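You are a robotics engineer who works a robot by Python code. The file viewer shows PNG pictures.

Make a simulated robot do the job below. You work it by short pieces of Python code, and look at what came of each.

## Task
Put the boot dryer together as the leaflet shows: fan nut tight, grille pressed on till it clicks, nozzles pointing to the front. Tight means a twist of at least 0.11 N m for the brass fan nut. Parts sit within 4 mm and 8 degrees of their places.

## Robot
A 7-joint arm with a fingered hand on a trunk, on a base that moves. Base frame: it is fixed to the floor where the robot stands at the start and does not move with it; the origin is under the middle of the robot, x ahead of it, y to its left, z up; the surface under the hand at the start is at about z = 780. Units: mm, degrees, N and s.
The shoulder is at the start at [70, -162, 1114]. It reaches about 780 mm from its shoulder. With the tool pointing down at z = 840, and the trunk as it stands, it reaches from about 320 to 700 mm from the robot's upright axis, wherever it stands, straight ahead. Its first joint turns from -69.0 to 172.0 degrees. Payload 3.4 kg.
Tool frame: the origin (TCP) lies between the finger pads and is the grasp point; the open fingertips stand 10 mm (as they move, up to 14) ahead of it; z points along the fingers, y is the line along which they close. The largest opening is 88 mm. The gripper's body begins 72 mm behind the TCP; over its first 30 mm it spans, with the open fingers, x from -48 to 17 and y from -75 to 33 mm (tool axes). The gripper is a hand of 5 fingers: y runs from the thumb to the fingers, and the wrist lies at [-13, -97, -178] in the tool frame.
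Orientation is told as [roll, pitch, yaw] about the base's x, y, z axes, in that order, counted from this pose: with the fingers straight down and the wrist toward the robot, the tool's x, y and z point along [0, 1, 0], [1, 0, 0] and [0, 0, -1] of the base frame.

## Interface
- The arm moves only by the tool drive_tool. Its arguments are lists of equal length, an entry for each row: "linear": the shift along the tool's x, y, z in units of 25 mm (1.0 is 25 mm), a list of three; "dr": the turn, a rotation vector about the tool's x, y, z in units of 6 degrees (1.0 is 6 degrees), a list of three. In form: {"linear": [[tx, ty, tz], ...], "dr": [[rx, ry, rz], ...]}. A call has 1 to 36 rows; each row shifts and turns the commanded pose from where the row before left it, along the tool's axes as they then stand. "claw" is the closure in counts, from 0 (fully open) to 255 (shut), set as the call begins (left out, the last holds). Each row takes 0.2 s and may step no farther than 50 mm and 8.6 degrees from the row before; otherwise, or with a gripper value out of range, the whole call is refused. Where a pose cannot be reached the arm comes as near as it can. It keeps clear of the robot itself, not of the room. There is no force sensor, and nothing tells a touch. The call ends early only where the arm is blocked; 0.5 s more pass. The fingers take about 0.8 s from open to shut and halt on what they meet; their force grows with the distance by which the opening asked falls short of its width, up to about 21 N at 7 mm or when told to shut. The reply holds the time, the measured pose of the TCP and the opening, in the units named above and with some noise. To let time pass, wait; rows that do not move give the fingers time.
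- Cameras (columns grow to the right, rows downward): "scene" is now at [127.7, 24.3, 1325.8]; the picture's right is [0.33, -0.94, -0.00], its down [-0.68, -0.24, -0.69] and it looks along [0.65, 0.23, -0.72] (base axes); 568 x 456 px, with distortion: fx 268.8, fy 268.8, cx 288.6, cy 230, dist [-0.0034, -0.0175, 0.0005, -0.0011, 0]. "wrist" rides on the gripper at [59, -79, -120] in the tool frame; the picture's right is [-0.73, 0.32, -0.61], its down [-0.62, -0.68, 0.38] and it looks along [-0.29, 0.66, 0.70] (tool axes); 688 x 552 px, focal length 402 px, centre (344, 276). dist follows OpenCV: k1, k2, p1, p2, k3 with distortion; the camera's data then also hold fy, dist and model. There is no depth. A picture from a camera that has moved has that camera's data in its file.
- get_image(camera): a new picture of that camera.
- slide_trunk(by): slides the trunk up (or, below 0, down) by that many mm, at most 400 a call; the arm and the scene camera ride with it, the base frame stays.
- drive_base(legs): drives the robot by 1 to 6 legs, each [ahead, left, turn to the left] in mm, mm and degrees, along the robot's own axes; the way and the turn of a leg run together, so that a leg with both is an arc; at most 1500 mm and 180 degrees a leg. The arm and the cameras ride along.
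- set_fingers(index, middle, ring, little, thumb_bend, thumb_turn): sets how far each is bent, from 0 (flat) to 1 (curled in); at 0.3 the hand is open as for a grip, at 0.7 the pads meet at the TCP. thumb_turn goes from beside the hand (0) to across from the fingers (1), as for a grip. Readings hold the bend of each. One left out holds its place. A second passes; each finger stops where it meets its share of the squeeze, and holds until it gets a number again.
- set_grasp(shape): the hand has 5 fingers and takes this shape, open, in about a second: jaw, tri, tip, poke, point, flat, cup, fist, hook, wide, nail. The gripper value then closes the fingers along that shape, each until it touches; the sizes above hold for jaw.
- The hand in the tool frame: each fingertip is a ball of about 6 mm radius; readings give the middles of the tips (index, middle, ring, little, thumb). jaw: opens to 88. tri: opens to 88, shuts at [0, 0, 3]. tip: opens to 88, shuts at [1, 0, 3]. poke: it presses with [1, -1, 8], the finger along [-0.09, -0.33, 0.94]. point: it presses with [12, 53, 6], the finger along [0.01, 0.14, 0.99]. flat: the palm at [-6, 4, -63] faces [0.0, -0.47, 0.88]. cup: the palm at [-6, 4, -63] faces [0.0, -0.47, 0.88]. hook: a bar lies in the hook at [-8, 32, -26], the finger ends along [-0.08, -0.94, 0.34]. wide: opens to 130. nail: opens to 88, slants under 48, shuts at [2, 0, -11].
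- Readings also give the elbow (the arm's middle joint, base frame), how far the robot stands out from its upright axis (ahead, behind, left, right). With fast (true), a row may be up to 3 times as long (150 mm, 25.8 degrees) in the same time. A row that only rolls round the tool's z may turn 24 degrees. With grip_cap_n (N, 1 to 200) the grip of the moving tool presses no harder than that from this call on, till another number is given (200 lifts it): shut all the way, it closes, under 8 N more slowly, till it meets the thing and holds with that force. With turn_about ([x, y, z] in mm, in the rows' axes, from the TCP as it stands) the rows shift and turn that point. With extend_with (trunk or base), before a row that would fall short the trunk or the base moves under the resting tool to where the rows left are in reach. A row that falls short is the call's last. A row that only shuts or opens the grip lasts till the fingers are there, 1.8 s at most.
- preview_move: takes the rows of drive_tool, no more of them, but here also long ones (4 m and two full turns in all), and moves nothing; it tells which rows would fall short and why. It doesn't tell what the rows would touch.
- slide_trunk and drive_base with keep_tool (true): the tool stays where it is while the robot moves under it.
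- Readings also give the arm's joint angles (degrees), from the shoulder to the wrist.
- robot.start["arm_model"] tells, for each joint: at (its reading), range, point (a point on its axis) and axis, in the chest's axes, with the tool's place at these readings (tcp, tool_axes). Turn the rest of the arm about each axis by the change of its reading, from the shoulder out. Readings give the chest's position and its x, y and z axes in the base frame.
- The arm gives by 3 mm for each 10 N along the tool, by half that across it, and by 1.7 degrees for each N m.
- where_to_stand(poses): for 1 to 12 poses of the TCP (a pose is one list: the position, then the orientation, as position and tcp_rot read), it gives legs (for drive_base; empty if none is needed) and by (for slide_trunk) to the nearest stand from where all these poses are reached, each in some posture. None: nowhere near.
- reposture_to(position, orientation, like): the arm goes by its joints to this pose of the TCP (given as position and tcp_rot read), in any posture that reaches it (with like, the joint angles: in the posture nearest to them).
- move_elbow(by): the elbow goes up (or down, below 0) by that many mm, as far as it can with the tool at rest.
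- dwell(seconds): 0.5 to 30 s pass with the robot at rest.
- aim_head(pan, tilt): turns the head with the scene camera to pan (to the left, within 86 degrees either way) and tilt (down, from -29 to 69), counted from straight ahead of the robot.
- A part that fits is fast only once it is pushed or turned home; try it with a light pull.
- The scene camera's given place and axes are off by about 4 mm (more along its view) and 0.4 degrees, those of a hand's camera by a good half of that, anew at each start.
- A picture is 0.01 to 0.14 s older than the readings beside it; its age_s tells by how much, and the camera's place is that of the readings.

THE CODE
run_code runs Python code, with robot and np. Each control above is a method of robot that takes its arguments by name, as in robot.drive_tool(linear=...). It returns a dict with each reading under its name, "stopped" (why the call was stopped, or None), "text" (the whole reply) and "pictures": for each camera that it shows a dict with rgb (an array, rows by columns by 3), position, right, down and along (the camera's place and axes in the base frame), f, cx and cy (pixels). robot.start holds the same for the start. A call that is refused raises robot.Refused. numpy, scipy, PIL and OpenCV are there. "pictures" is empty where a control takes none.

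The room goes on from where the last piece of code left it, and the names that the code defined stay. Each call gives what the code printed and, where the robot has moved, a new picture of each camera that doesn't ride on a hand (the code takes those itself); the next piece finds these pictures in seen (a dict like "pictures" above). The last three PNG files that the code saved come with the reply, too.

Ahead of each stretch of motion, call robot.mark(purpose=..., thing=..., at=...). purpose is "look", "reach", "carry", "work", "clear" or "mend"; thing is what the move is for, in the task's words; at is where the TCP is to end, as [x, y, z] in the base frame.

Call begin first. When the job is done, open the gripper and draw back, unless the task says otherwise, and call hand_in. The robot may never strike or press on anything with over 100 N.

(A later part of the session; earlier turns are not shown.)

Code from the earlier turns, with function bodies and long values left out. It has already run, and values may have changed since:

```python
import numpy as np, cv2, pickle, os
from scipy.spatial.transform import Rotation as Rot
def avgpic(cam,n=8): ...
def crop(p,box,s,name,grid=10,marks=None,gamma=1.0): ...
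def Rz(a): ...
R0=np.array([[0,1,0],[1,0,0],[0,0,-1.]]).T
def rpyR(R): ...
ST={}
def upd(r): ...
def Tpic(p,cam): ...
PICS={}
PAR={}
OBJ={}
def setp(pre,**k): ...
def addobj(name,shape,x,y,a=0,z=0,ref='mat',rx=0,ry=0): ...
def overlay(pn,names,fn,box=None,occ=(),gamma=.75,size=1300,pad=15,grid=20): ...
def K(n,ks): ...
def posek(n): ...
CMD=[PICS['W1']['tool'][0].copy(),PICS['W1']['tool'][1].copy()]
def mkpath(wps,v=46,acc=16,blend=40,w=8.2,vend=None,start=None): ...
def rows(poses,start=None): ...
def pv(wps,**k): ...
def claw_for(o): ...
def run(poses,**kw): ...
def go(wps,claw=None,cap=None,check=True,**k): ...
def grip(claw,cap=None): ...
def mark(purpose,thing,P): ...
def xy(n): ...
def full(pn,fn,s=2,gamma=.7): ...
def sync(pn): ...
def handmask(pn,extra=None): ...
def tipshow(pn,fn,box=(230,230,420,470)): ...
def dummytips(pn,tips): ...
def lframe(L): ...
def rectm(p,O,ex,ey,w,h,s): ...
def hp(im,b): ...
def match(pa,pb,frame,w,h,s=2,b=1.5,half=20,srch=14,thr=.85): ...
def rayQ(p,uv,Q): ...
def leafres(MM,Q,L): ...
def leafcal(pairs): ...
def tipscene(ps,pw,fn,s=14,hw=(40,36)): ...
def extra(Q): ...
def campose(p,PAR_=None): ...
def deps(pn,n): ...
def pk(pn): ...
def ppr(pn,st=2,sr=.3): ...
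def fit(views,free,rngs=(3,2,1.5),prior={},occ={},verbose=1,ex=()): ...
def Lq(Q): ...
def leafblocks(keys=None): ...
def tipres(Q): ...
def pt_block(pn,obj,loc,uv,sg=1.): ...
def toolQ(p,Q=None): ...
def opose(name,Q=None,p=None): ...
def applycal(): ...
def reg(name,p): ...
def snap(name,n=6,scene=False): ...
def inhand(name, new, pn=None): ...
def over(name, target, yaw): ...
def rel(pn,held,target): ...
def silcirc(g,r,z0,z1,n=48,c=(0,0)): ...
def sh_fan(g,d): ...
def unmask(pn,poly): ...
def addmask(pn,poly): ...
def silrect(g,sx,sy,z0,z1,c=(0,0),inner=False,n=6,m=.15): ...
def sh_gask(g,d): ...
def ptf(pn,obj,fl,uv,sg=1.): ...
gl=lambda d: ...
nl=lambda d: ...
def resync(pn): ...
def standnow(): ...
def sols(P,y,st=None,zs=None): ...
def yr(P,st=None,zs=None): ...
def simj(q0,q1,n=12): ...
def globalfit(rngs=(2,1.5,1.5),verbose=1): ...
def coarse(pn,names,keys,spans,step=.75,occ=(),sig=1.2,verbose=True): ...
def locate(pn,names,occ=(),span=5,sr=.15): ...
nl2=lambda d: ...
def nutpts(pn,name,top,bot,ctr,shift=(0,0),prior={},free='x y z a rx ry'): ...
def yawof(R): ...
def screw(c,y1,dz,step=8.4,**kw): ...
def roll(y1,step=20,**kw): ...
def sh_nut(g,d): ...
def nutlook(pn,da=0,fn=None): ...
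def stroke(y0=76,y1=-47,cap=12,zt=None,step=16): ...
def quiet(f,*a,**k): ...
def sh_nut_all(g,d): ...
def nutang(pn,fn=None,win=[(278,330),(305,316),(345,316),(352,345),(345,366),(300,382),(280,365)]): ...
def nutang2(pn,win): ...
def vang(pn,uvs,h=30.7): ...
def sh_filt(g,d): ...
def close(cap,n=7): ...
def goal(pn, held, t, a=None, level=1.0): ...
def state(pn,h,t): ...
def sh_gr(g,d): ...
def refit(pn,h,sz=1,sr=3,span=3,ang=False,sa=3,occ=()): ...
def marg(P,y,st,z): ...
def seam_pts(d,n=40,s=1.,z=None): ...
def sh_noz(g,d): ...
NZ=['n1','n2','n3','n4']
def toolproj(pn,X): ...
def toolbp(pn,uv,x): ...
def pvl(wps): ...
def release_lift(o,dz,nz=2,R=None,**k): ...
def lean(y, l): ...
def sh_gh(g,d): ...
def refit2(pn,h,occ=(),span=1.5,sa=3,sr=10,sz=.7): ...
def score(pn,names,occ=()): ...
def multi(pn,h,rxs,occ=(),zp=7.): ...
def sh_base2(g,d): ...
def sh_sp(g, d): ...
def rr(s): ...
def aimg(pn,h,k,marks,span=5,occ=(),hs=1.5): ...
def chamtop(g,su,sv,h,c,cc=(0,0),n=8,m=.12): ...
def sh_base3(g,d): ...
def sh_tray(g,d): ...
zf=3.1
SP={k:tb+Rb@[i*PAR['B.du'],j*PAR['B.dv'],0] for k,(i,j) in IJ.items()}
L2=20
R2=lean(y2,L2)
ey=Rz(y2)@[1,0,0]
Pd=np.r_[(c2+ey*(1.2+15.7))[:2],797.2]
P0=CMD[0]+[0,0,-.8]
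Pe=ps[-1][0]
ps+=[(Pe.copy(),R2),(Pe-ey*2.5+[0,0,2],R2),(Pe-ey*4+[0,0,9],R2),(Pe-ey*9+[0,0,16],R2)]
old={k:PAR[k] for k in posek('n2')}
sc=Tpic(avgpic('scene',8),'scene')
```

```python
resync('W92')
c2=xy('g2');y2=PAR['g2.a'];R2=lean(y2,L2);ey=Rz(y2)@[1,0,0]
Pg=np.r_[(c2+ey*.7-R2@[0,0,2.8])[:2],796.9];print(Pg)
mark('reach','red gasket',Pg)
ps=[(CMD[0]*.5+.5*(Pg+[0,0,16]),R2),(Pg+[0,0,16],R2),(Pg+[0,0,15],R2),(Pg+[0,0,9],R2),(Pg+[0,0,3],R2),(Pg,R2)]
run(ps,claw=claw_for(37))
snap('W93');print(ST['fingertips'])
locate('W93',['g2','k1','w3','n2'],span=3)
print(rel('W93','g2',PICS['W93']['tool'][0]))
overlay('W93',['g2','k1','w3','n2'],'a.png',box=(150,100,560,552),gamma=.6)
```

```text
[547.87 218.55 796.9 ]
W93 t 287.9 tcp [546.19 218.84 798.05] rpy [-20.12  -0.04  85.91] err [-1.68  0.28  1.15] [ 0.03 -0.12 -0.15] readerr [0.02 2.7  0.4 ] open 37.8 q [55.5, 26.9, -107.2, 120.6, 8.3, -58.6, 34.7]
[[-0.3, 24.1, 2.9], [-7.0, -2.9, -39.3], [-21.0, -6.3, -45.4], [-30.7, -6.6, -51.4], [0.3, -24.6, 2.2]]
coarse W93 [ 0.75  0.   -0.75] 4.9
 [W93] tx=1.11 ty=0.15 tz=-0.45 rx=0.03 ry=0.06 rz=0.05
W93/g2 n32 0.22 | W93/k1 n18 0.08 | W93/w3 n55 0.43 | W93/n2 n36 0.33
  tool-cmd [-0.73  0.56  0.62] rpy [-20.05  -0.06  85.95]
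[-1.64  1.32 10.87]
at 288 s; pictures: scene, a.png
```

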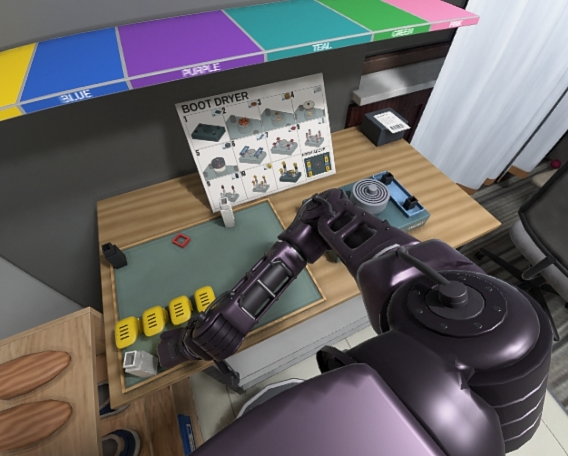

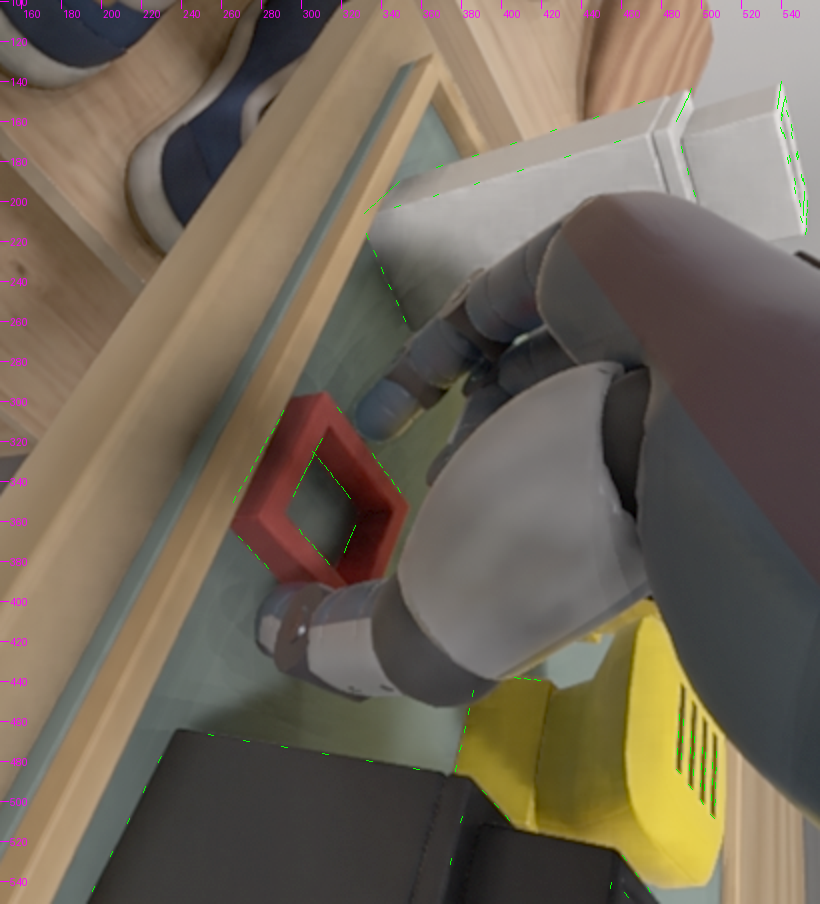

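```python
def inhand2(name,new,pn,shape=None):
    R,t=opose(name);P,Rt=PICS[pn]['tool'];Rh=Rt@R0.T;l=Rh.T@(t-P);Rl=Rh.T@R
    z=Rl[:,2];ax=np.cross([0,0,1.],z);s=np.linalg.norm(ax);rv=ax/(s+1e-12)*np.arcsin(min(1,s));Ra=Rot.from_rotvec(rv).as_matrix().T@Rl
    addobj(new,shape or OBJ[name]['shape'],l[0],l[1],np.degrees(np.arctan2(Ra[1,0],Ra[0,0])),l[2],ref='hand',rx=np.degrees(rv[0]),ry=np.degrees(rv[1]))
    print(new,np.round([PAR[k] for k in K(new,'x y z rx ry a')],2))
def refit3(pn,h,span=1.5,sz=.3,sr=3,occ=(),sa=3):
    coarse(pn,[h],K(h,'x y rx a'),[span,span,sa,3],step=[.75,.75,1.5,1.5],verbose=False,occ=occ)
    fit({pn:[h]},K(h,'x y z rx ry a'),rngs=(2.5,2,1.5),prior={h+'.z':(PAR[h+'.z'],sz),h+'.rx':(PAR[h+'.rx'],sr),h+'.ry':(PAR[h+'.ry'],sr)},occ={pn:occ})
resync('W93')
P1=np.r_[(c2-R2@[0,0,2.8])[:2]+[0,.2],795.9]
run([(P1,CMD[1].copy())]*7,claw=255,grip_cap_n=8)
print(ST['opening'],ST['fingertips'])
snap('W94')
locate('W94',['k1','w3','n2'],span=2.25)
inhand2('g2','g2H','W94','Gh')
refit3('W94','g2H')
print(opose('g2H',None,PICS['W94']))
overlay('W94',['g2H','k1','w3'],'a.png',box=(220,250,420,440),gamma=.6)
```

```text
26.2 [[-0.4, 20.1, 3.1], [-7.5, -3.5, -47.3], [-20.2, -6.0, -52.2], [-29.7, -6.6, -57.0], [0.3, -19.3, 1.8]]
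W94 t 289.5 tcp [546.5  216.83 797.24] rpy [-20.28  -0.13  86.  ] err [-1.32 -1.22  1.34] [ 0.11 -0.28 -0.05] readerr [-1.09  0.49  1.6 ] open 26.2 q [55.4, 27.2, -107.3, 120.7, 8.0, -58.4, 34.7]
coarse W94 [ 0.75  0.75 -0.75] 4.77
 [W94] tx=0.94 ty=0.69 tz=-0.27 rx=-0.01 ry=0.16 rz=-0.03
W94/k1 n19 0.21 | W94/w3 n53 0.37 | W94/n2 n27 0.34
  tool-cmd [-0.61 -0.59  0.77] rpy [-20.11  -0.11  85.98]
g2H [ 0.42  2.01 -9.94 20.11  0.11  0.1 ]
 [g2H] x=0.10 y=2.24 z=-9.92(0.3) rx=19.69(0.4) ry=0.34(0.5) a=-1.37(0.3)
W94/g2H n63 0.19
(array([[ 0.1 , -1.  , -0.01],
       [ 1.  ,  0.1 ,  0.  ],
       [-0.  , -0.01,  1.  ]]), array([548.52, 217.49, 786.58]))
at 290 s; pictures: scene, a.png
```

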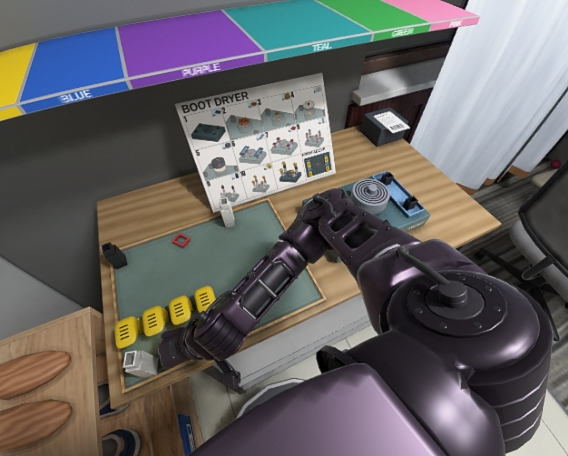

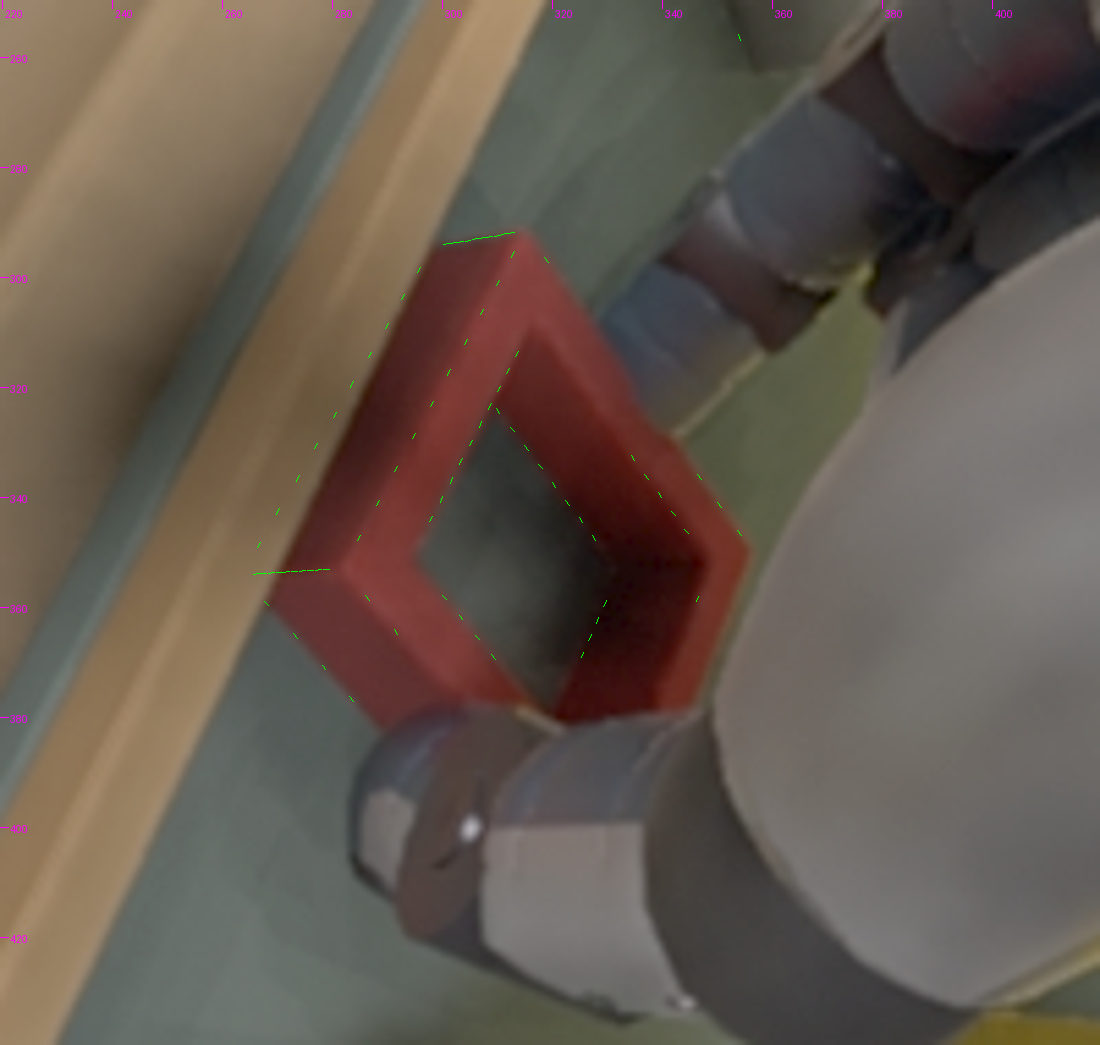

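```python
resync('W94')
tg=SP['FR']+[0,0,zf]
def goalfar(pn,h,t,a):
    # like goal, for a far place: the held part ends level at yaw a (not mod 180)
    R,t0=opose(h,None,PICS[pn]);Pt,Rt=PICS[pn]['tool'];D=Rz(a)@R.T
    return np.array(t)+D@(Pt-t0),D@Rt
Pt,Rt=goalfar('W94','g2H',tg,PAR['base.a']);print(Pt,rpyR(Rt))
w=[(CMD[0]+[0,0,30],None),(CMD[0]+[6,0,112],lean(82,14)),(np.array([615,-60,925]),lean(45,14)),(np.r_[Pt[:2]+[-8,40],925],Rt),(Pt+[0,0,41],Rt)]
r=pv(w,blend=25,acc=12)
assert 'every row' in r['text']
mark('carry','red gasket',Pt)
go(w,blend=25,acc=12)
snap('W95')
t=aimg('W95','g2H','FR',['base','grS','tBS'],span=6)
overlay('W95',['g2H','sFR','grS','tBS'],'a.png',box=(200,250,400,440),gamma=.5)
overlay('W95',['g2H','base','grS','tBS'],'b.png',box=(0,100,688,552),gamma=.6)
```

```text
[ 642.13 -430.05  848.86] [-19.69  -0.34   1.37]
21 rows: would fall short: row 7, 8, 9 (row 7: joint 4 at its end (1 is at the shoulder); short by 12.0 mm and 2.0 degrees; another posture of the arm reaches the last pose; with extend_with the robot looks for a place from which the rows are in reach)
fingertips at the last pose, as now bent (base frame): [[744.0, -264.0, 888.0], [719.0, -260.0, 937.0], [718.0, -271.0, 946.0], [719.0, -279.0, 954.0], [706.0, -274.0, 889.0]]
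Traceback (most recent call last):
  File "code151", line 10, in <module>
    assert 'every row' in r['text']
           ^^^^^^^^^^^^^^^^^^^^^^^^
AssertionError
at 290 s; pictures: scene
```

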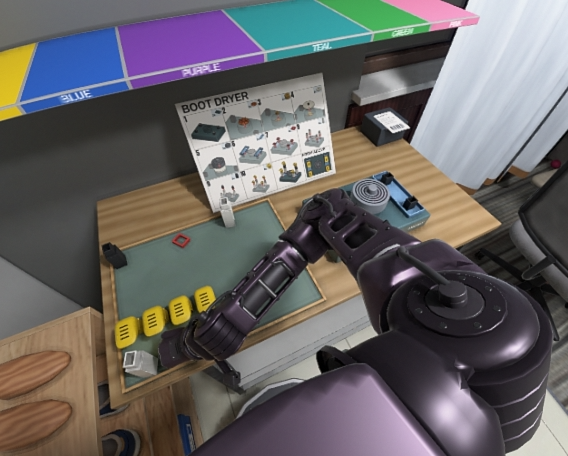

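```python
w=[(CMD[0]+[0,0,30],None),(CMD[0]+[4,0,105],lean(84,17)),(np.array([690,60,918]),lean(62,16)),(np.array([680,-190,930]),lean(28,18)),(np.r_[Pt[:2]+[0,25],928],Rt),(Pt+[0,0,41],Rt)]
r=pv(w,blend=35,acc=12)
assert 'every row' in r['text']
mark('carry','red gasket',Pt)
go(w,blend=35,acc=12)
snap('W95')
t=aimg('W95','g2H','FR',['base','grS','tBS'],span=6)
overlay('W95',['g2H','sFR','grS','tBS'],'a.png',box=(200,250,400,440),gamma=.5)
overlay('W95',['g2H','base','grS','tBS'],'b.png',box=(0,100,688,552),gamma=.6)
```

```text
22 rows: every row is in reach
fingertips at the last pose, as now bent (base frame): [[744.0, -264.0, 888.0], [718.0, -260.0, 938.0], [718.0, -271.0, 947.0], [719.0, -279.0, 955.0], [706.0, -274.0, 889.0]]
W95 t 294.9 tcp [ 642.68 -428.2   890.59] rpy [-19.96  -0.55   1.3 ] err [0.55 1.85 0.73] [-0.27 -0.22 -0.08] readerr [-0.39  1.46  1.14] open 0.0 q [72.5, 105.4, -107.4, 96.8, 45.1, -22.6, 31.2]
coarse W95 [0.   0.75 0.75] 5.86
 [W95] tx=-0.29 ty=0.75 tz=-0.25 rx=-0.04 ry=-0.20 rz=-0.07
W95/base n139 0.37 | W95/grS n127 0.23 | W95/tBS n68 0.62
  tool-cmd [0.47 2.43 0.84] rpy [-20.01  -0.75   1.23]
 [sFR] x=-52.09 y=-104.64
W95/sFR n61 0.32
  spigot shift -0.29 0.11
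 [g2H] x=-0.03(0.4) y=-1.06(0.6) z=-9.93 rx=16.12(2.0) ry=-0.58(1.2) a=0.49(0.8)
W95/g2H n22 0.11
  to target [ -0.75   0.83 -42.97] tilt/yaw [-3.9  -1.28  1.83] tips
at 295 s; pictures: scene, a.png, b.png
```

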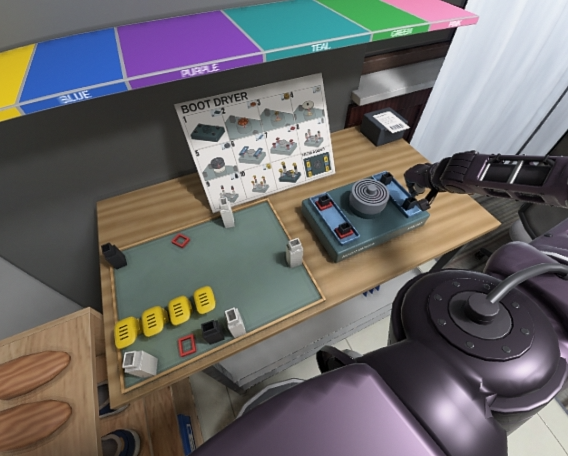

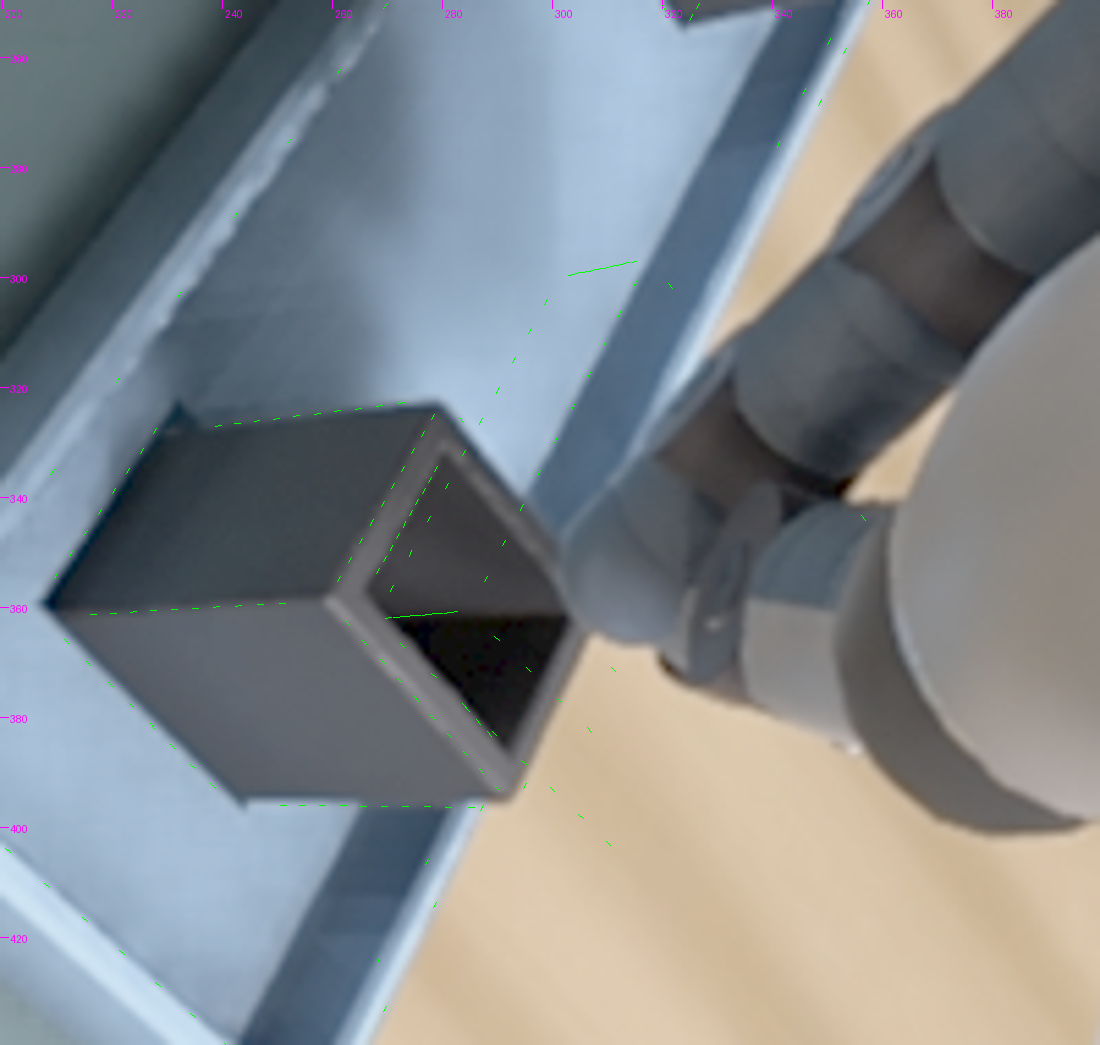

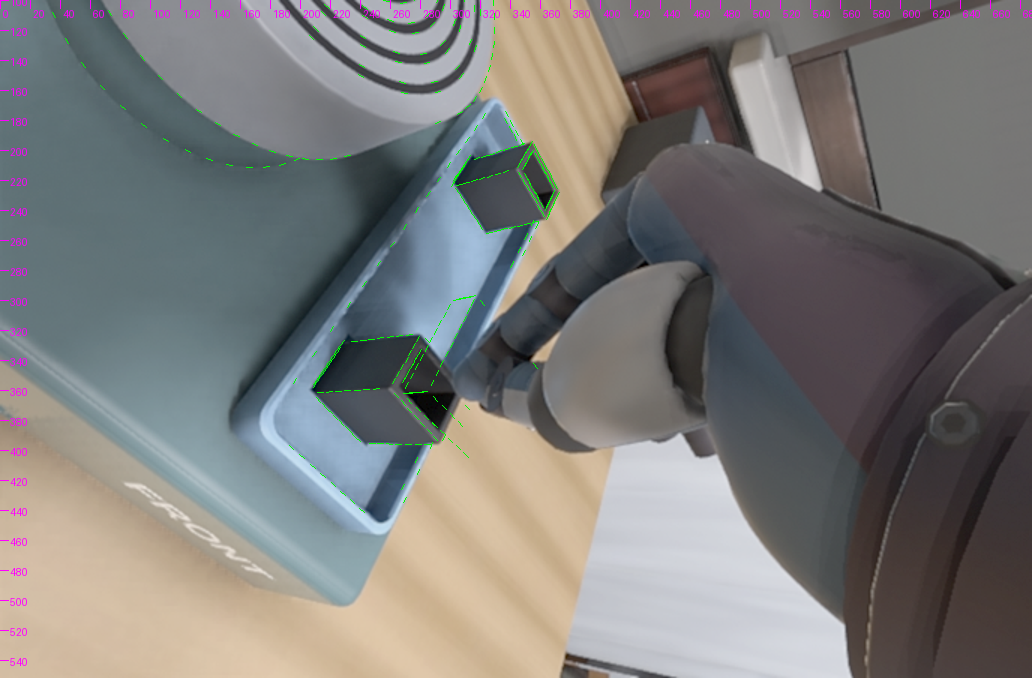

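```python
sc=Tpic(avgpic('scene',12),'scene');reg('S4',sc);PICS['S4']['w']=.35
for k in pk('S4'):PAR[k]=0.
fit({'S4':['w1','w2','w3','w4','k1','k2','g3','base']+NZ},pk('S4'),rngs=(3,2,1.5),prior=ppr('S4',3,.3),occ={'S4':['grS','tAS','tBS']})
print('before',[round(PAR[k],2) for k in posek('g2')])
coarse('S4',['g2'],posek('g2'),[6,6,15],step=[1,1,3])
fit({'S4':['g2']},posek('g2'),occ={'S4':['k1']})
overlay('S4',['g2','k1','w3','w2']+NZ,'a.png',box=(110,280,255,390),gamma=.7)
print(ST['fingertips'],ST['bend'])
```

```text
[S4] tx=0.35(1.2) ty=0.63(1.3) tz=-1.09(1.0) rx=-0.03 ry=-0.04 rz=-0.08

before [548.77, 217.79, 86.05]
coarse S4 [ 6. -3.  3.] 5.89
 [g2] x=556.88(0.6) y=214.70(0.6) a=86.53(3.7)
S4/g2 n72 0.20
[[2.7, -1.8, 1.3], [-7.1, -2.1, -48.8], [-20.3, -4.2, -55.2], [-30.6, -5.1, -58.9], [-6.3, -0.2, 0.5]] [0.72, 1.0, 1.0, 1.0, 0.7, 1.0]
at 295 s; pictures: a.png
```

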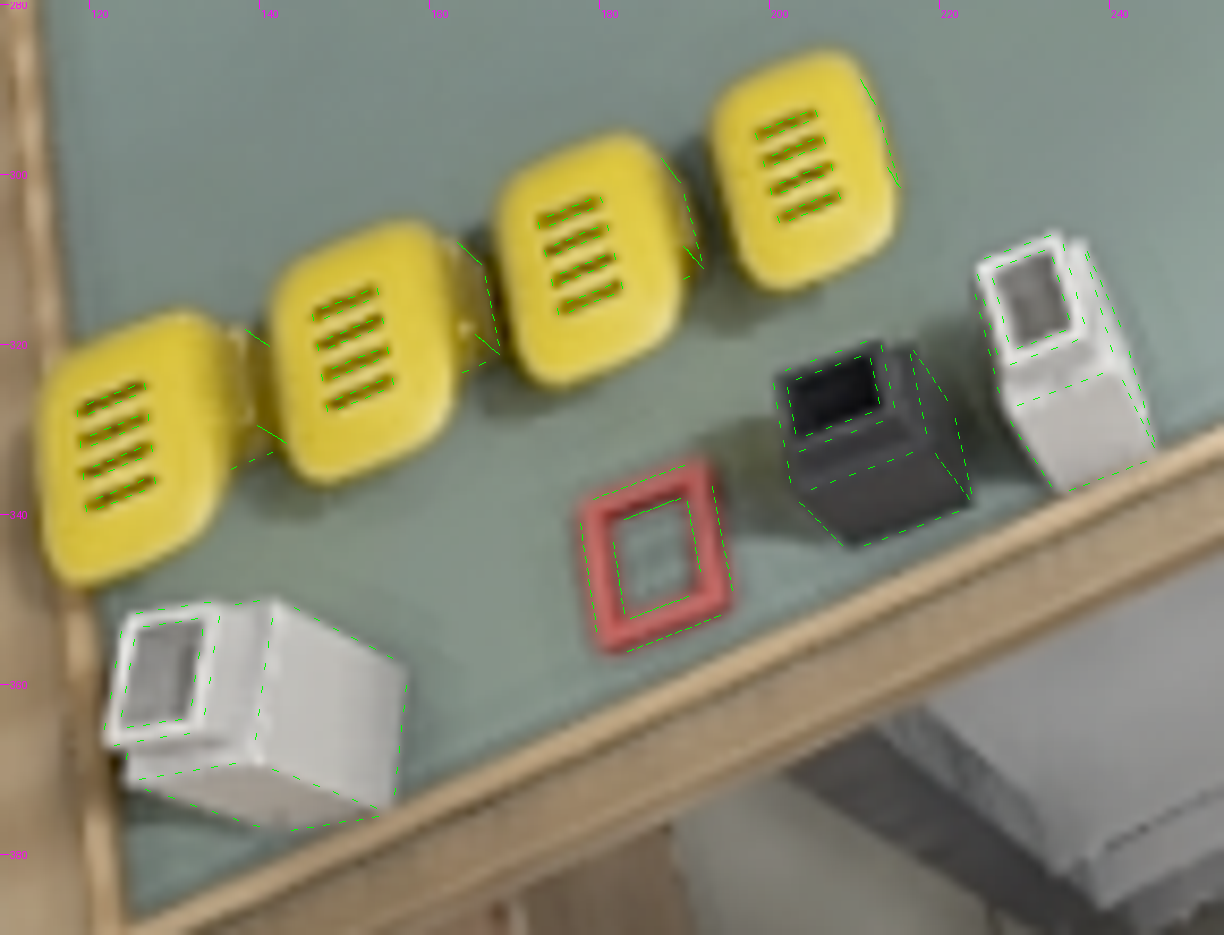

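```python
resync('W95')
c2=xy('g2');y2=PAR['g2.a'];R2=lean(y2,12);ey=Rz(y2)@[1,0,0];ex=Rz(y2)@[0,1,0]
Pg=np.r_[(c2+ey*1.2+ex*5-R2@[0,0,2.8])[:2],798.3];print(Pg)
w=[(np.r_[CMD[0][:2]+[0,20],930],lean(3,17)),(np.array([680,-190,930]),lean(28,14)),(np.array([680,70,918]),lean(62,12)),(np.r_[Pg[:2]+[4,0],902],R2),(Pg+[0,0,50],R2)]
r=pv(w+[(Pg,R2)],blend=35)
assert 'every row' in r['text']
mark('mend','red gasket',Pg)
r=upd(robot.set_grasp(shape='tri'))
go(w,claw=claw_for(37),cap=200,blend=35)
snap('W96');print(ST['fingertips'])
locate('W96',['k1','w3','n2','n1'],occ=['n3'],span=5)
coarse('W96',['g2'],posek('g2'),[3,3,6],step=[.75,.75,1.5])
fit({'W96':['g2','k1','w3','n2','n1']},pk('W96')+posek('g2'),prior=ppr('W96',1.5,.12),occ={'W96':['n3']})
overlay('W96',['g2','k1','w3','n2','n1'],'a.png',box=(70,100,520,552),gamma=.6)
```

```text
[551.38 216.24 798.3 ]
21 rows: every row is in reach
fingertips at the last pose, as now bent (base frame): [[485.0, 335.0, 794.0], [483.0, 335.0, 846.0], [496.0, 335.0, 855.0], [505.0, 335.0, 861.0], [492.0, 338.0, 797.0]]
W96 t 301.0 tcp [552.79 214.31 848.16] rpy [-12.1    0.19  86.48] err [ 1.42 -1.93 -0.14] [-0.2  -0.09 -0.05] readerr [ 0.95 -0.98 -2.7 ] open 36.7 q [61.9, 30.6, -101.0, 125.8, 27.3, -56.8, 29.4]
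[[6.5, 25.4, 3.5], [-8.0, 24.3, 4.3], [-20.8, -6.0, -46.6], [-31.6, -6.7, -52.2], [0.1, -25.0, 2.8]]
coarse W96 [-0.5   0.25 -1.25] 5.03
 [W96] tx=-0.32 ty=-0.11 tz=-1.53 rx=0.14 ry=0.07 rz=-0.04
W96/k1 n35 0.27 | W96/w3 n50 0.29 | W96/n2 n49 0.24 | W96/n1 n2 0.41
  tool-cmd [ 1.02 -1.84 -1.6 ] rpy [-12.02   0.06  86.44]
coarse W96 [0. 0. 0.] 6.28
 [W96] tx=-0.31 ty=-0.04 tz=-1.49 rx=0.11 ry=0.08 rz=-0.04 [g2] x=556.97 y=214.76 a=85.50(0.3)
W96/g2 n67 0.11 | W96/k1 n33 0.26 | W96/w3 n50 0.29 | W96/n2 n49 0.22 | W96/n1 n2 0.34
at 301 s; pictures: scene, a.png
```

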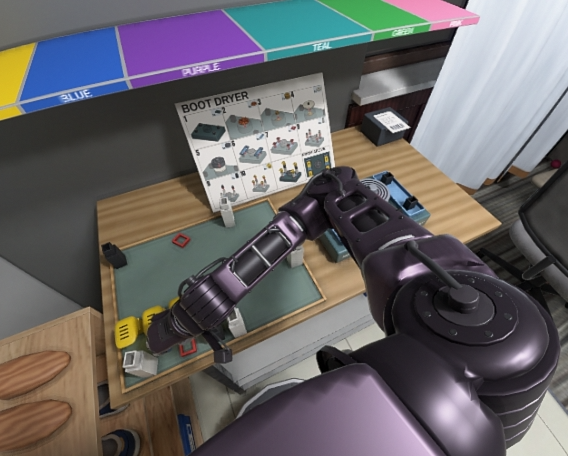

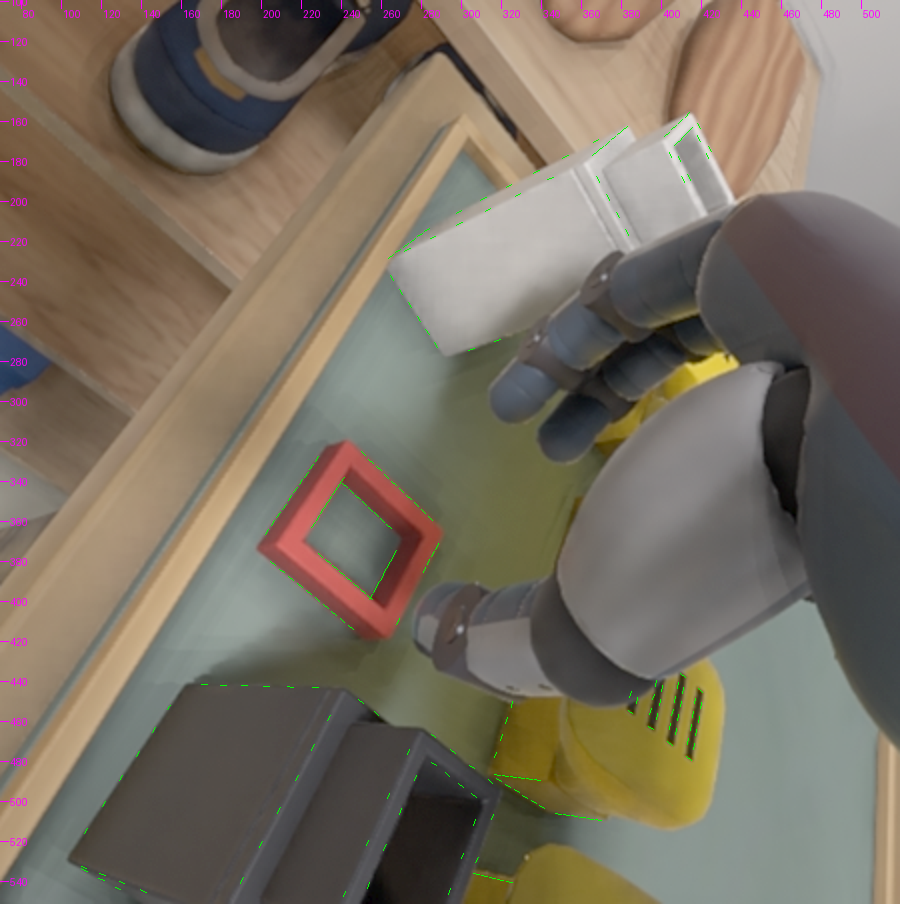

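```python
resync('W96')
c2=xy('g2');y2=PAR['g2.a'];R2=lean(y2,12);ey=Rz(y2)@[1,0,0];ex=Rz(y2)@[0,1,0]
Pg=np.r_[(c2+ey*1.0+ex*5-R2@[0,0,2.8])[:2],798.0];print(Pg)
go([(Pg+[0,0,32]+ey*.7,R2),(Pg,R2)],v=14,acc=9,vend=4,blend=8)
snap('W97')
locate('W97',['g2','k1','w3','n2'],span=3,occ=['n1','n3'])
print(rel('W97','g2',PICS['W97']['tool'][0]))
overlay('W97',['g2','k1','w3','n2'],'a.png',box=(150,100,560,552),gamma=.6)
```

```text
[551.48 216.19 798.  ]
W97 t 302.7 tcp [550.1  214.44 799.13] rpy [-11.95   0.13  85.26] err [-1.38 -1.76  1.13] [-0.13  0.06 -0.24] readerr [-0.82 -0.54  0.5 ] open 36.7 q [55.2, 29.5, -102.2, 118.8, 20.5, -52.6, 29.4]
coarse W97 [ 0.    0.75 -0.75] 4.99
 [W97] tx=0.50 ty=1.05 tz=-0.61 rx=-0.02 ry=0.09 rz=0.04
W97/g2 n29 0.16 | W97/k1 n22 0.15 | W97/w3 n59 0.43 | W97/n2 n5 1.02
  tool-cmd [-1.11 -0.68  0.35] rpy [-11.86   0.16  85.3 ]
[-6.59  0.75 11.71]
at 303 s; pictures: scene, a.png
```

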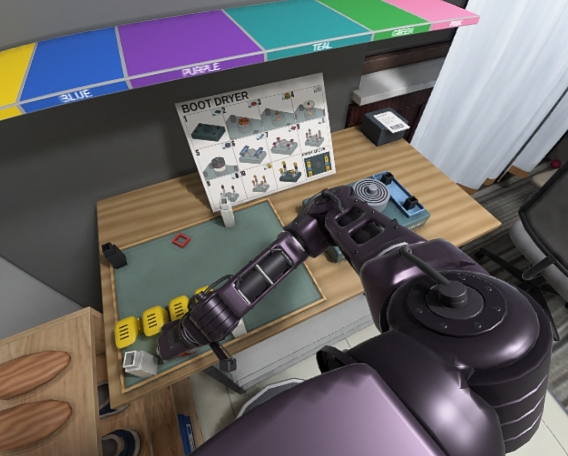

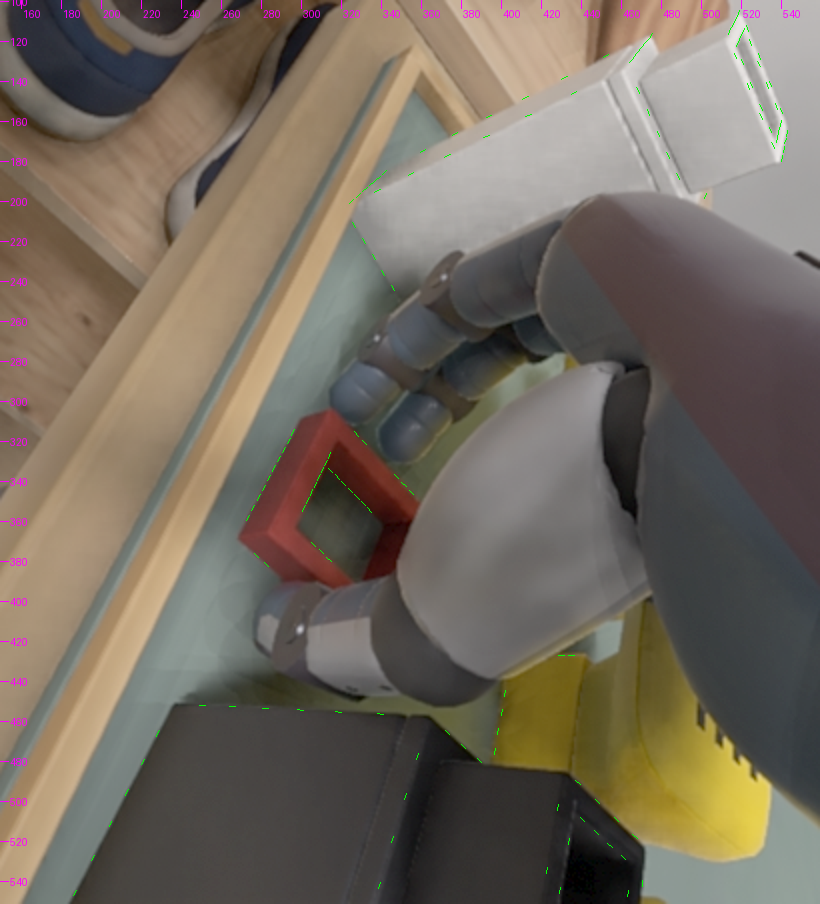

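```python
resync('W97')
P0=CMD[0]+[1,-.2,-.6];Rl=lean(y2,12)
mark('mend','red gasket',P0+[-9,3.5,0])
ps=[(P0,Rl)]*5+[(P0+np.array([-9.3,3.5,0])*f,Rl) for f in(.15,.4,.7,.92,1)]
run(ps,claw=255,grip_cap_n=3.5)
print(ST['opening'],ST['fingertips'])
snap('W98')
locate('W98',['k1','w3','n2'],span=2.25,occ=['n1','n3'])
setp('g2',x=PAR['g2.x']-9.3,y=PAR['g2.y']+3.5)
coarse('W98',['g2'],posek('g2'),[3,3,6],step=[.75,.75,1.5]);fit({'W98':['g2']},posek('g2'))
print(rel('W98','g2',PICS['W98']['tool'][0]))
overlay('W98',['g2','k1','w3','n2'],'a.png',box=(150,100,560,552),gamma=.6)
```

```text
27.3 [[6.8, 18.5, 3.5], [-6.5, 18.0, 3.3], [-22.0, -5.6, -50.8], [-30.1, -6.3, -55.7], [0.5, -20.8, 2.0]]
W98 t 304.9 tcp [543.28 219.26 798.13] rpy [-12.02  -0.01  85.29] err [1.2  0.45 0.37] [ 0.   -0.02 -0.22] readerr [ 0.35  0.66 -0.45] open 27.3 q [54.8, 28.6, -102.9, 119.4, 18.9, -53.7, 31.0]
coarse W98 [ 0.   -0.75  0.  ] 4.78
 [W98] tx=-0.81 ty=-0.19 tz=0.64 rx=-0.13 ry=0.05 rz=-0.22
W98/k1 n16 0.09 | W98/w3 n57 0.51 | W98/n2 n15 0.28
  tool-cmd [ 0.57 -0.32  0.77] rpy [-11.98   0.12  85.07]
coarse W98 [ 1.5  -2.25 -1.5 ] 5.82
 [g2] x=549.49 y=216.00 a=84.68(0.5)
W98/g2 n24 0.14
[-6.84  2.49 11.88]
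at 305 s; pictures: scene, a.png
```

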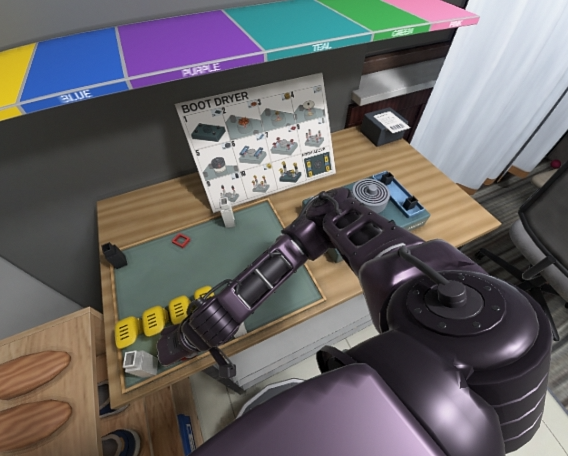

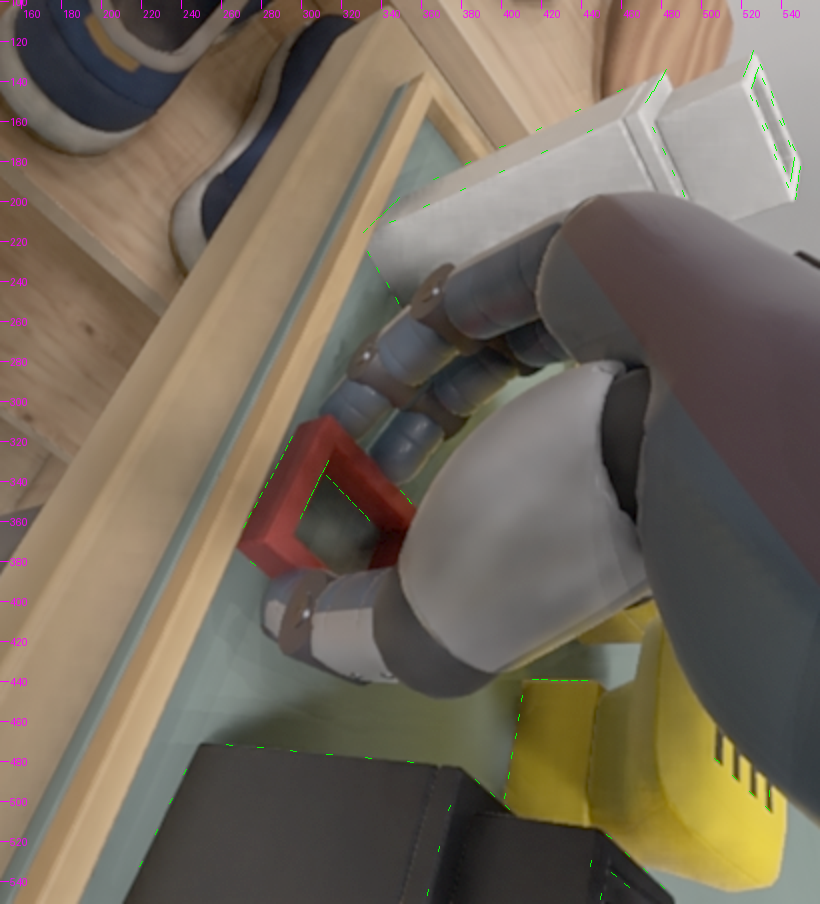

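```python
resync('W98')
c2=xy('g2');y2=PAR['g2.a'];ey=Rz(y2)@[1,0,0];ex=Rz(y2)@[0,1,0]
Pg=np.r_[(c2+ey*.5+ex*5.6)[:2],796.3];print(Pg);Pa=CMD[0].copy()
ps=[(Pa,lean(y2,12))]+[(Pa+(Pg-Pa)*f,lean(y2,12-11*f)) for f in(.3,.7,1)]
run(ps,claw=claw_for(35),grip_cap_n=200)
snap('W99')
locate('W99',['k1','w3','n2'],span=2.25,occ=['n1','n3'])
fit({'W99':['g2']},posek('g2'))
print(rel('W99','g2',PICS['W99']['tool'][0]))
overlay('W99',['g2','k1','w3','n2','n1'],'a.png',box=(150,100,560,552),gamma=.6)
```

```text
[543.96 217.02 796.3 ]
W99 t 306.2 tcp [543.33 216.63 796.31] rpy [-1.14 -0.13 84.62] err [-0.63 -0.38  0.01] [ 0.12 -0.15 -0.06] readerr [-0.22  2.35 -0.6 ] open 31.9 q [58.4, 29.9, -103.0, 114.8, 34.4, -43.7, 27.6]
coarse W99 [0.75 1.5  0.  ] 4.98
 [W99] tx=0.19 ty=1.65 tz=0.81 rx=-0.09 ry=0.08 rz=-0.04
W99/k1 n20 0.42 | W99/w3 n54 0.35 | W99/n2 n13 0.63
  tool-cmd [-0.56  1.04  0.61] rpy [-1.07 -0.04 84.58]
 [g2] x=548.74 y=215.35 a=85.33(0.5)
W99/g2 n30 0.09
[-5.34  2.7  10.27]
at 306 s; pictures: scene, a.png
```

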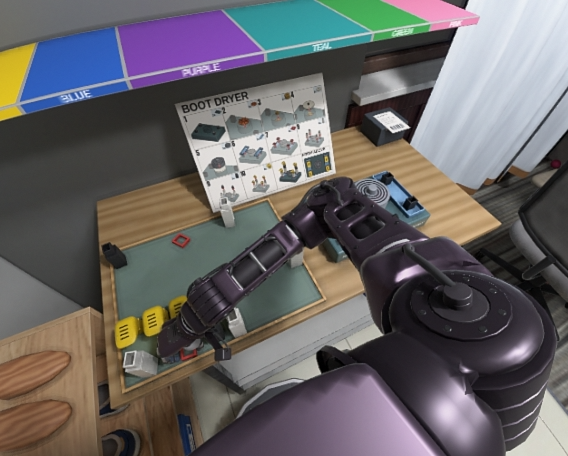

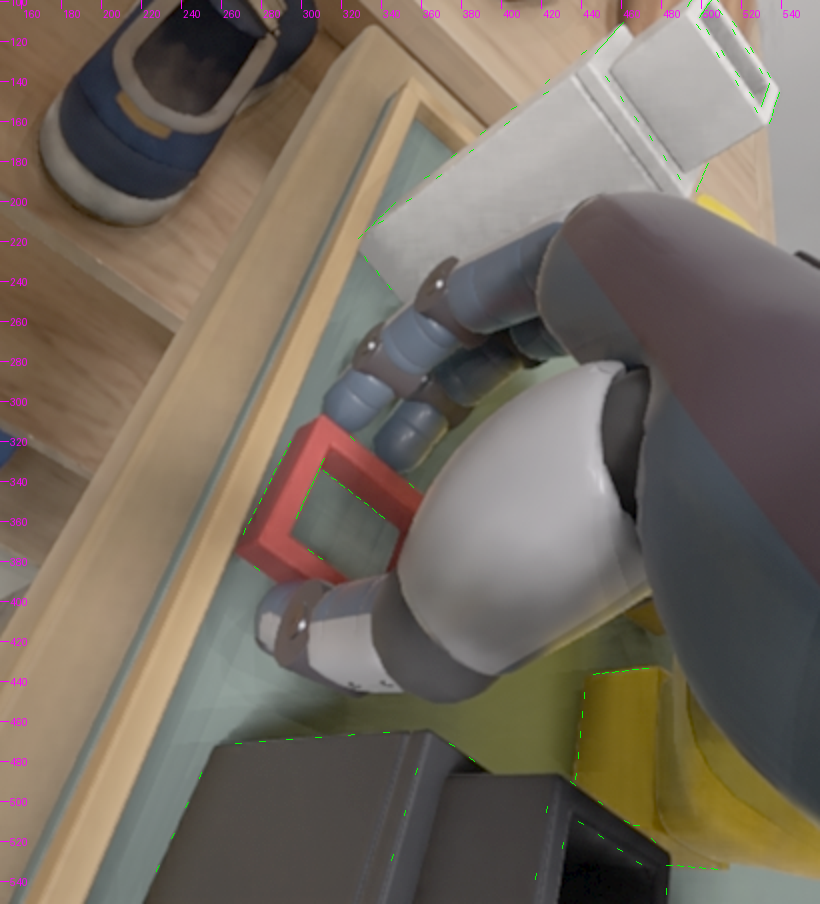

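```python
resync('W99')
P1=CMD[0]+[0,-1.5,-1.2];R1=lean(PAR['g2.a'],.7)
run([(P1,R1)]*7,claw=255,grip_cap_n=9)
print(ST['opening'],ST['fingertips'])
snap('W100')
locate('W100',['k1','w3','n2'],span=2.25,occ=['n1','n3'])
inhand2('g2','g2H','W100','Gh');refit3('W100','g2H')
resync('W100')
mark('carry','red gasket',SP['FR']+[0,0,13])
go([(CMD[0]+[-1,0,14],lean(PAR['g2.a'],2))],v=7,acc=4,vend=7)
snap('W101');print(ST['opening'],ST['fingertips'])
locate('W101',['k1','w3','n2'],span=3,occ=['n1','n3'])
refit3('W101','g2H');print(opose('g2H',None,PICS['W101']))
overlay('W101',['g2H','k1','w3','n2'],'a.png',box=(150,100,560,552),gamma=.6)
```

```text
25.5 [[8.2, 18.1, 3.1], [-6.9, 18.1, 2.7], [-21.3, -5.7, -52.8], [-30.6, -5.2, -58.4], [0.4, -21.0, 2.9]]
W100 t 308.0 tcp [543.37 218.4  797.37] rpy [-0.64 -0.27 85.21] err [-0.03  1.85  1.66] [ 0.27  0.04 -0.12] readerr [0.01 1.45 0.39] open 25.5 q [58.8, 30.1, -103.5, 114.5, 35.6, -42.6, 26.7]
coarse W100 [ 0.  -1.5 -1.5] 5.04
 [W100] tx=-0.16 ty=-1.81 tz=-1.04 rx=0.06 ry=0.07 rz=0.04
W100/k1 n19 0.19 | W100/w3 n55 0.33 | W100/n2 n11 0.47
  tool-cmd [-0.38  0.19  0.61] rpy [-0.56 -0.32 85.24]
g2H [-0.97 -5.72 -9.73  0.56  0.32  0.09]
 [g2H] x=-1.92 y=-5.43 z=-9.75(0.3) rx=0.01(0.6) ry=-0.31(0.4) a=-1.95(0.3)
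W100/g2H n54 0.13
W101 t 309.1 tcp [543.56 215.6  809.92] rpy [-2.01  0.26 85.17] err [ 1.54 -1.15 -0.4 ] [-0.26  0.01 -0.15] readerr [ 1.77 -0.18 -0.92] open 25.0 q [59.8, 30.4, -102.7, 117.4, 35.0, -46.1, 27.8]
25.0 [[8.2, 18.1, 3.1], [-6.9, 18.1, 2.7], [-20.9, -3.8, -55.3], [-31.4, -4.9, -59.0], [0.4, -21.0, 2.9]]
coarse W101 [ 0.    0.   -0.75] 5.0
 [W101] tx=-0.41 ty=0.25 tz=-0.32 rx=-0.01 ry=0.08 rz=-0.09
W101/k1 n25 0.34 | W101/w3 n61 0.34 | W101/n2 n16 0.49
  tool-cmd [ 1.08 -1.03 -0.83] rpy [-1.94  0.28 85.09]
 [g2H] x=-2.04 y=-5.07 z=-9.72(0.3) rx=1.54(0.6) ry=-0.09(0.5) a=-0.49(0.3)
W101/g2H n53 0.18
(array([[ 0.09, -1.  , -0.01],
       [ 1.  ,  0.09,  0.  ],
       [-0.  , -0.01,  1.  ]]), array([548.3 , 213.18, 799.96]))
at 309 s; pictures: scene, a.png
```

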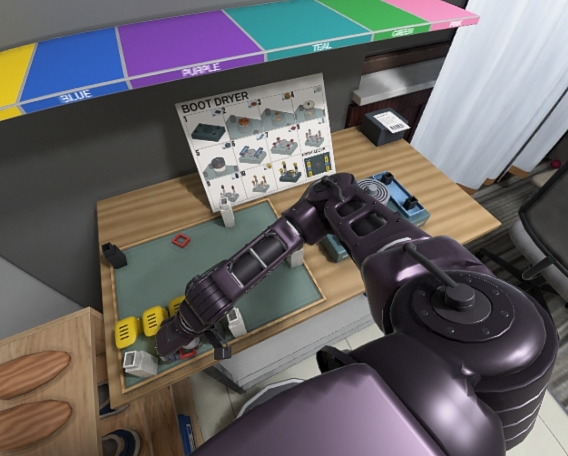

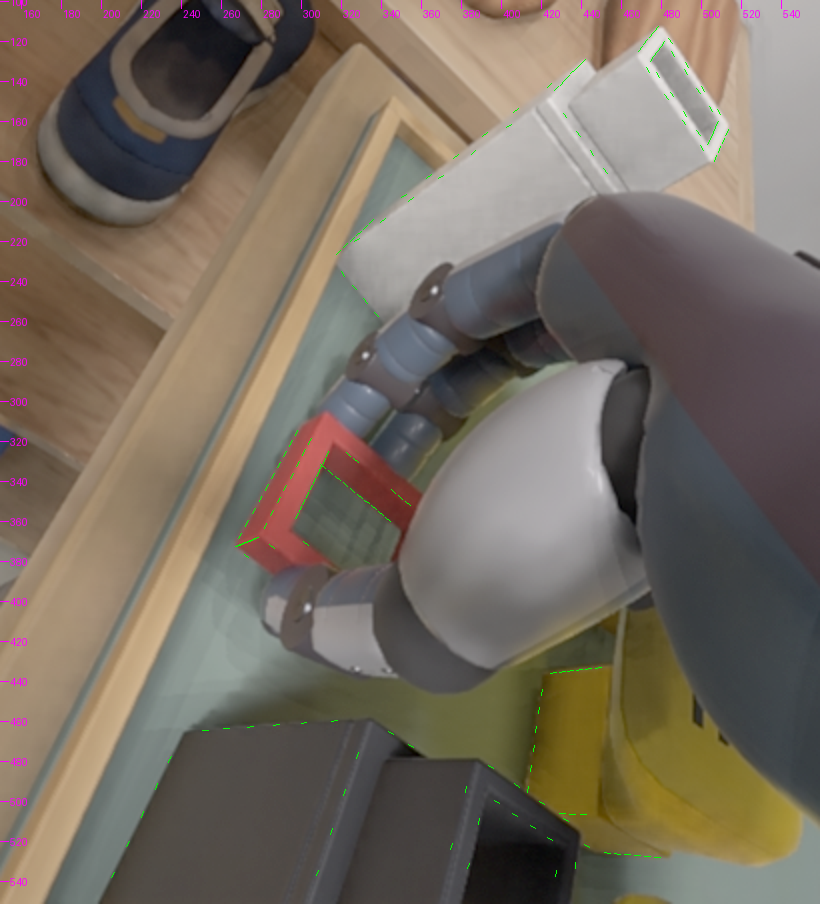

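```python
resync('W101')
Pt,Rt=goalfar('W101','g2H',tg,PAR['base.a']);print(Pt,rpyR(Rt))
w=[(CMD[0]+[0,2,25],None),(CMD[0]+[3,2,95],84),(np.array([680,60,918]),62),(np.array([680,-190,930]),28),(np.r_[Pt[:2]+[0,25],928],Rt),(Pt+[0,0,40],Rt)]
r=pv(w,blend=35,acc=12)
assert 'every row' in r['text']
go(w,blend=35,acc=12)
snap('W102');print(ST['opening'])
fit({'W95':['tBS']},K('tBS','x y a'),rngs=(4,3,2,1.5),occ={'W95':['base','grS']})
t=aimg('W102','g2H','FR',['base','grS','tBS'],span=6)
overlay('W102',['g2H','sFR','grS','tBS'],'a.png',box=(200,250,400,440),gamma=.5)
```

```text
[ 644.33 -425.93  848.34] [-1.54  0.09  0.43]
22 rows: every row is in reach
fingertips at the last pose, as now bent (base frame): [[740.0, -251.0, 886.0], [743.0, -266.0, 886.0], [725.0, -283.0, 944.0], [726.0, -293.0, 949.0], [704.0, -268.0, 886.0]]
W102 t 314.2 tcp [ 641.37 -426.01  889.93] rpy [-1.86 -0.09  0.22] err [-2.96 -0.08  1.59] [-0.31 -0.18 -0.21] readerr [-1.89 -0.15 -0.44] open 25.3 q [83.3, 104.7, -114.3, 83.5, 110.5, -23.6, -24.5]
25.3
 [tBS] x=0.38 y=-103.86 a=-0.22
W95/tBS n74 0.24
coarse W102 [ 0.75  0.   -0.75] 5.74
 [W102] tx=0.65 ty=0.46 tz=-1.27 rx=-0.05 ry=-0.10 rz=-0.08
W102/base n83 0.42 | W102/grS n181 0.21 | W102/tBS n59 0.35
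  tool-cmd [-2.2   0.17  0.51] rpy [-1.9  -0.19  0.14]
 [sFR] x=-52.12 y=-104.76
W102/sFR n27 0.05
  spigot shift -0.31 -0.01
 [g2H] x=-1.99 y=-5.07 z=-9.74 rx=2.52(0.7) ry=0.37(0.5) a=-1.47(0.4)
W102/g2H n45 0.31
  to target [  1.82  -0.13 -40.51] tilt/yaw [ 0.61  0.2  -1.33] tips
at 314 s; pictures: scene, a.png
```

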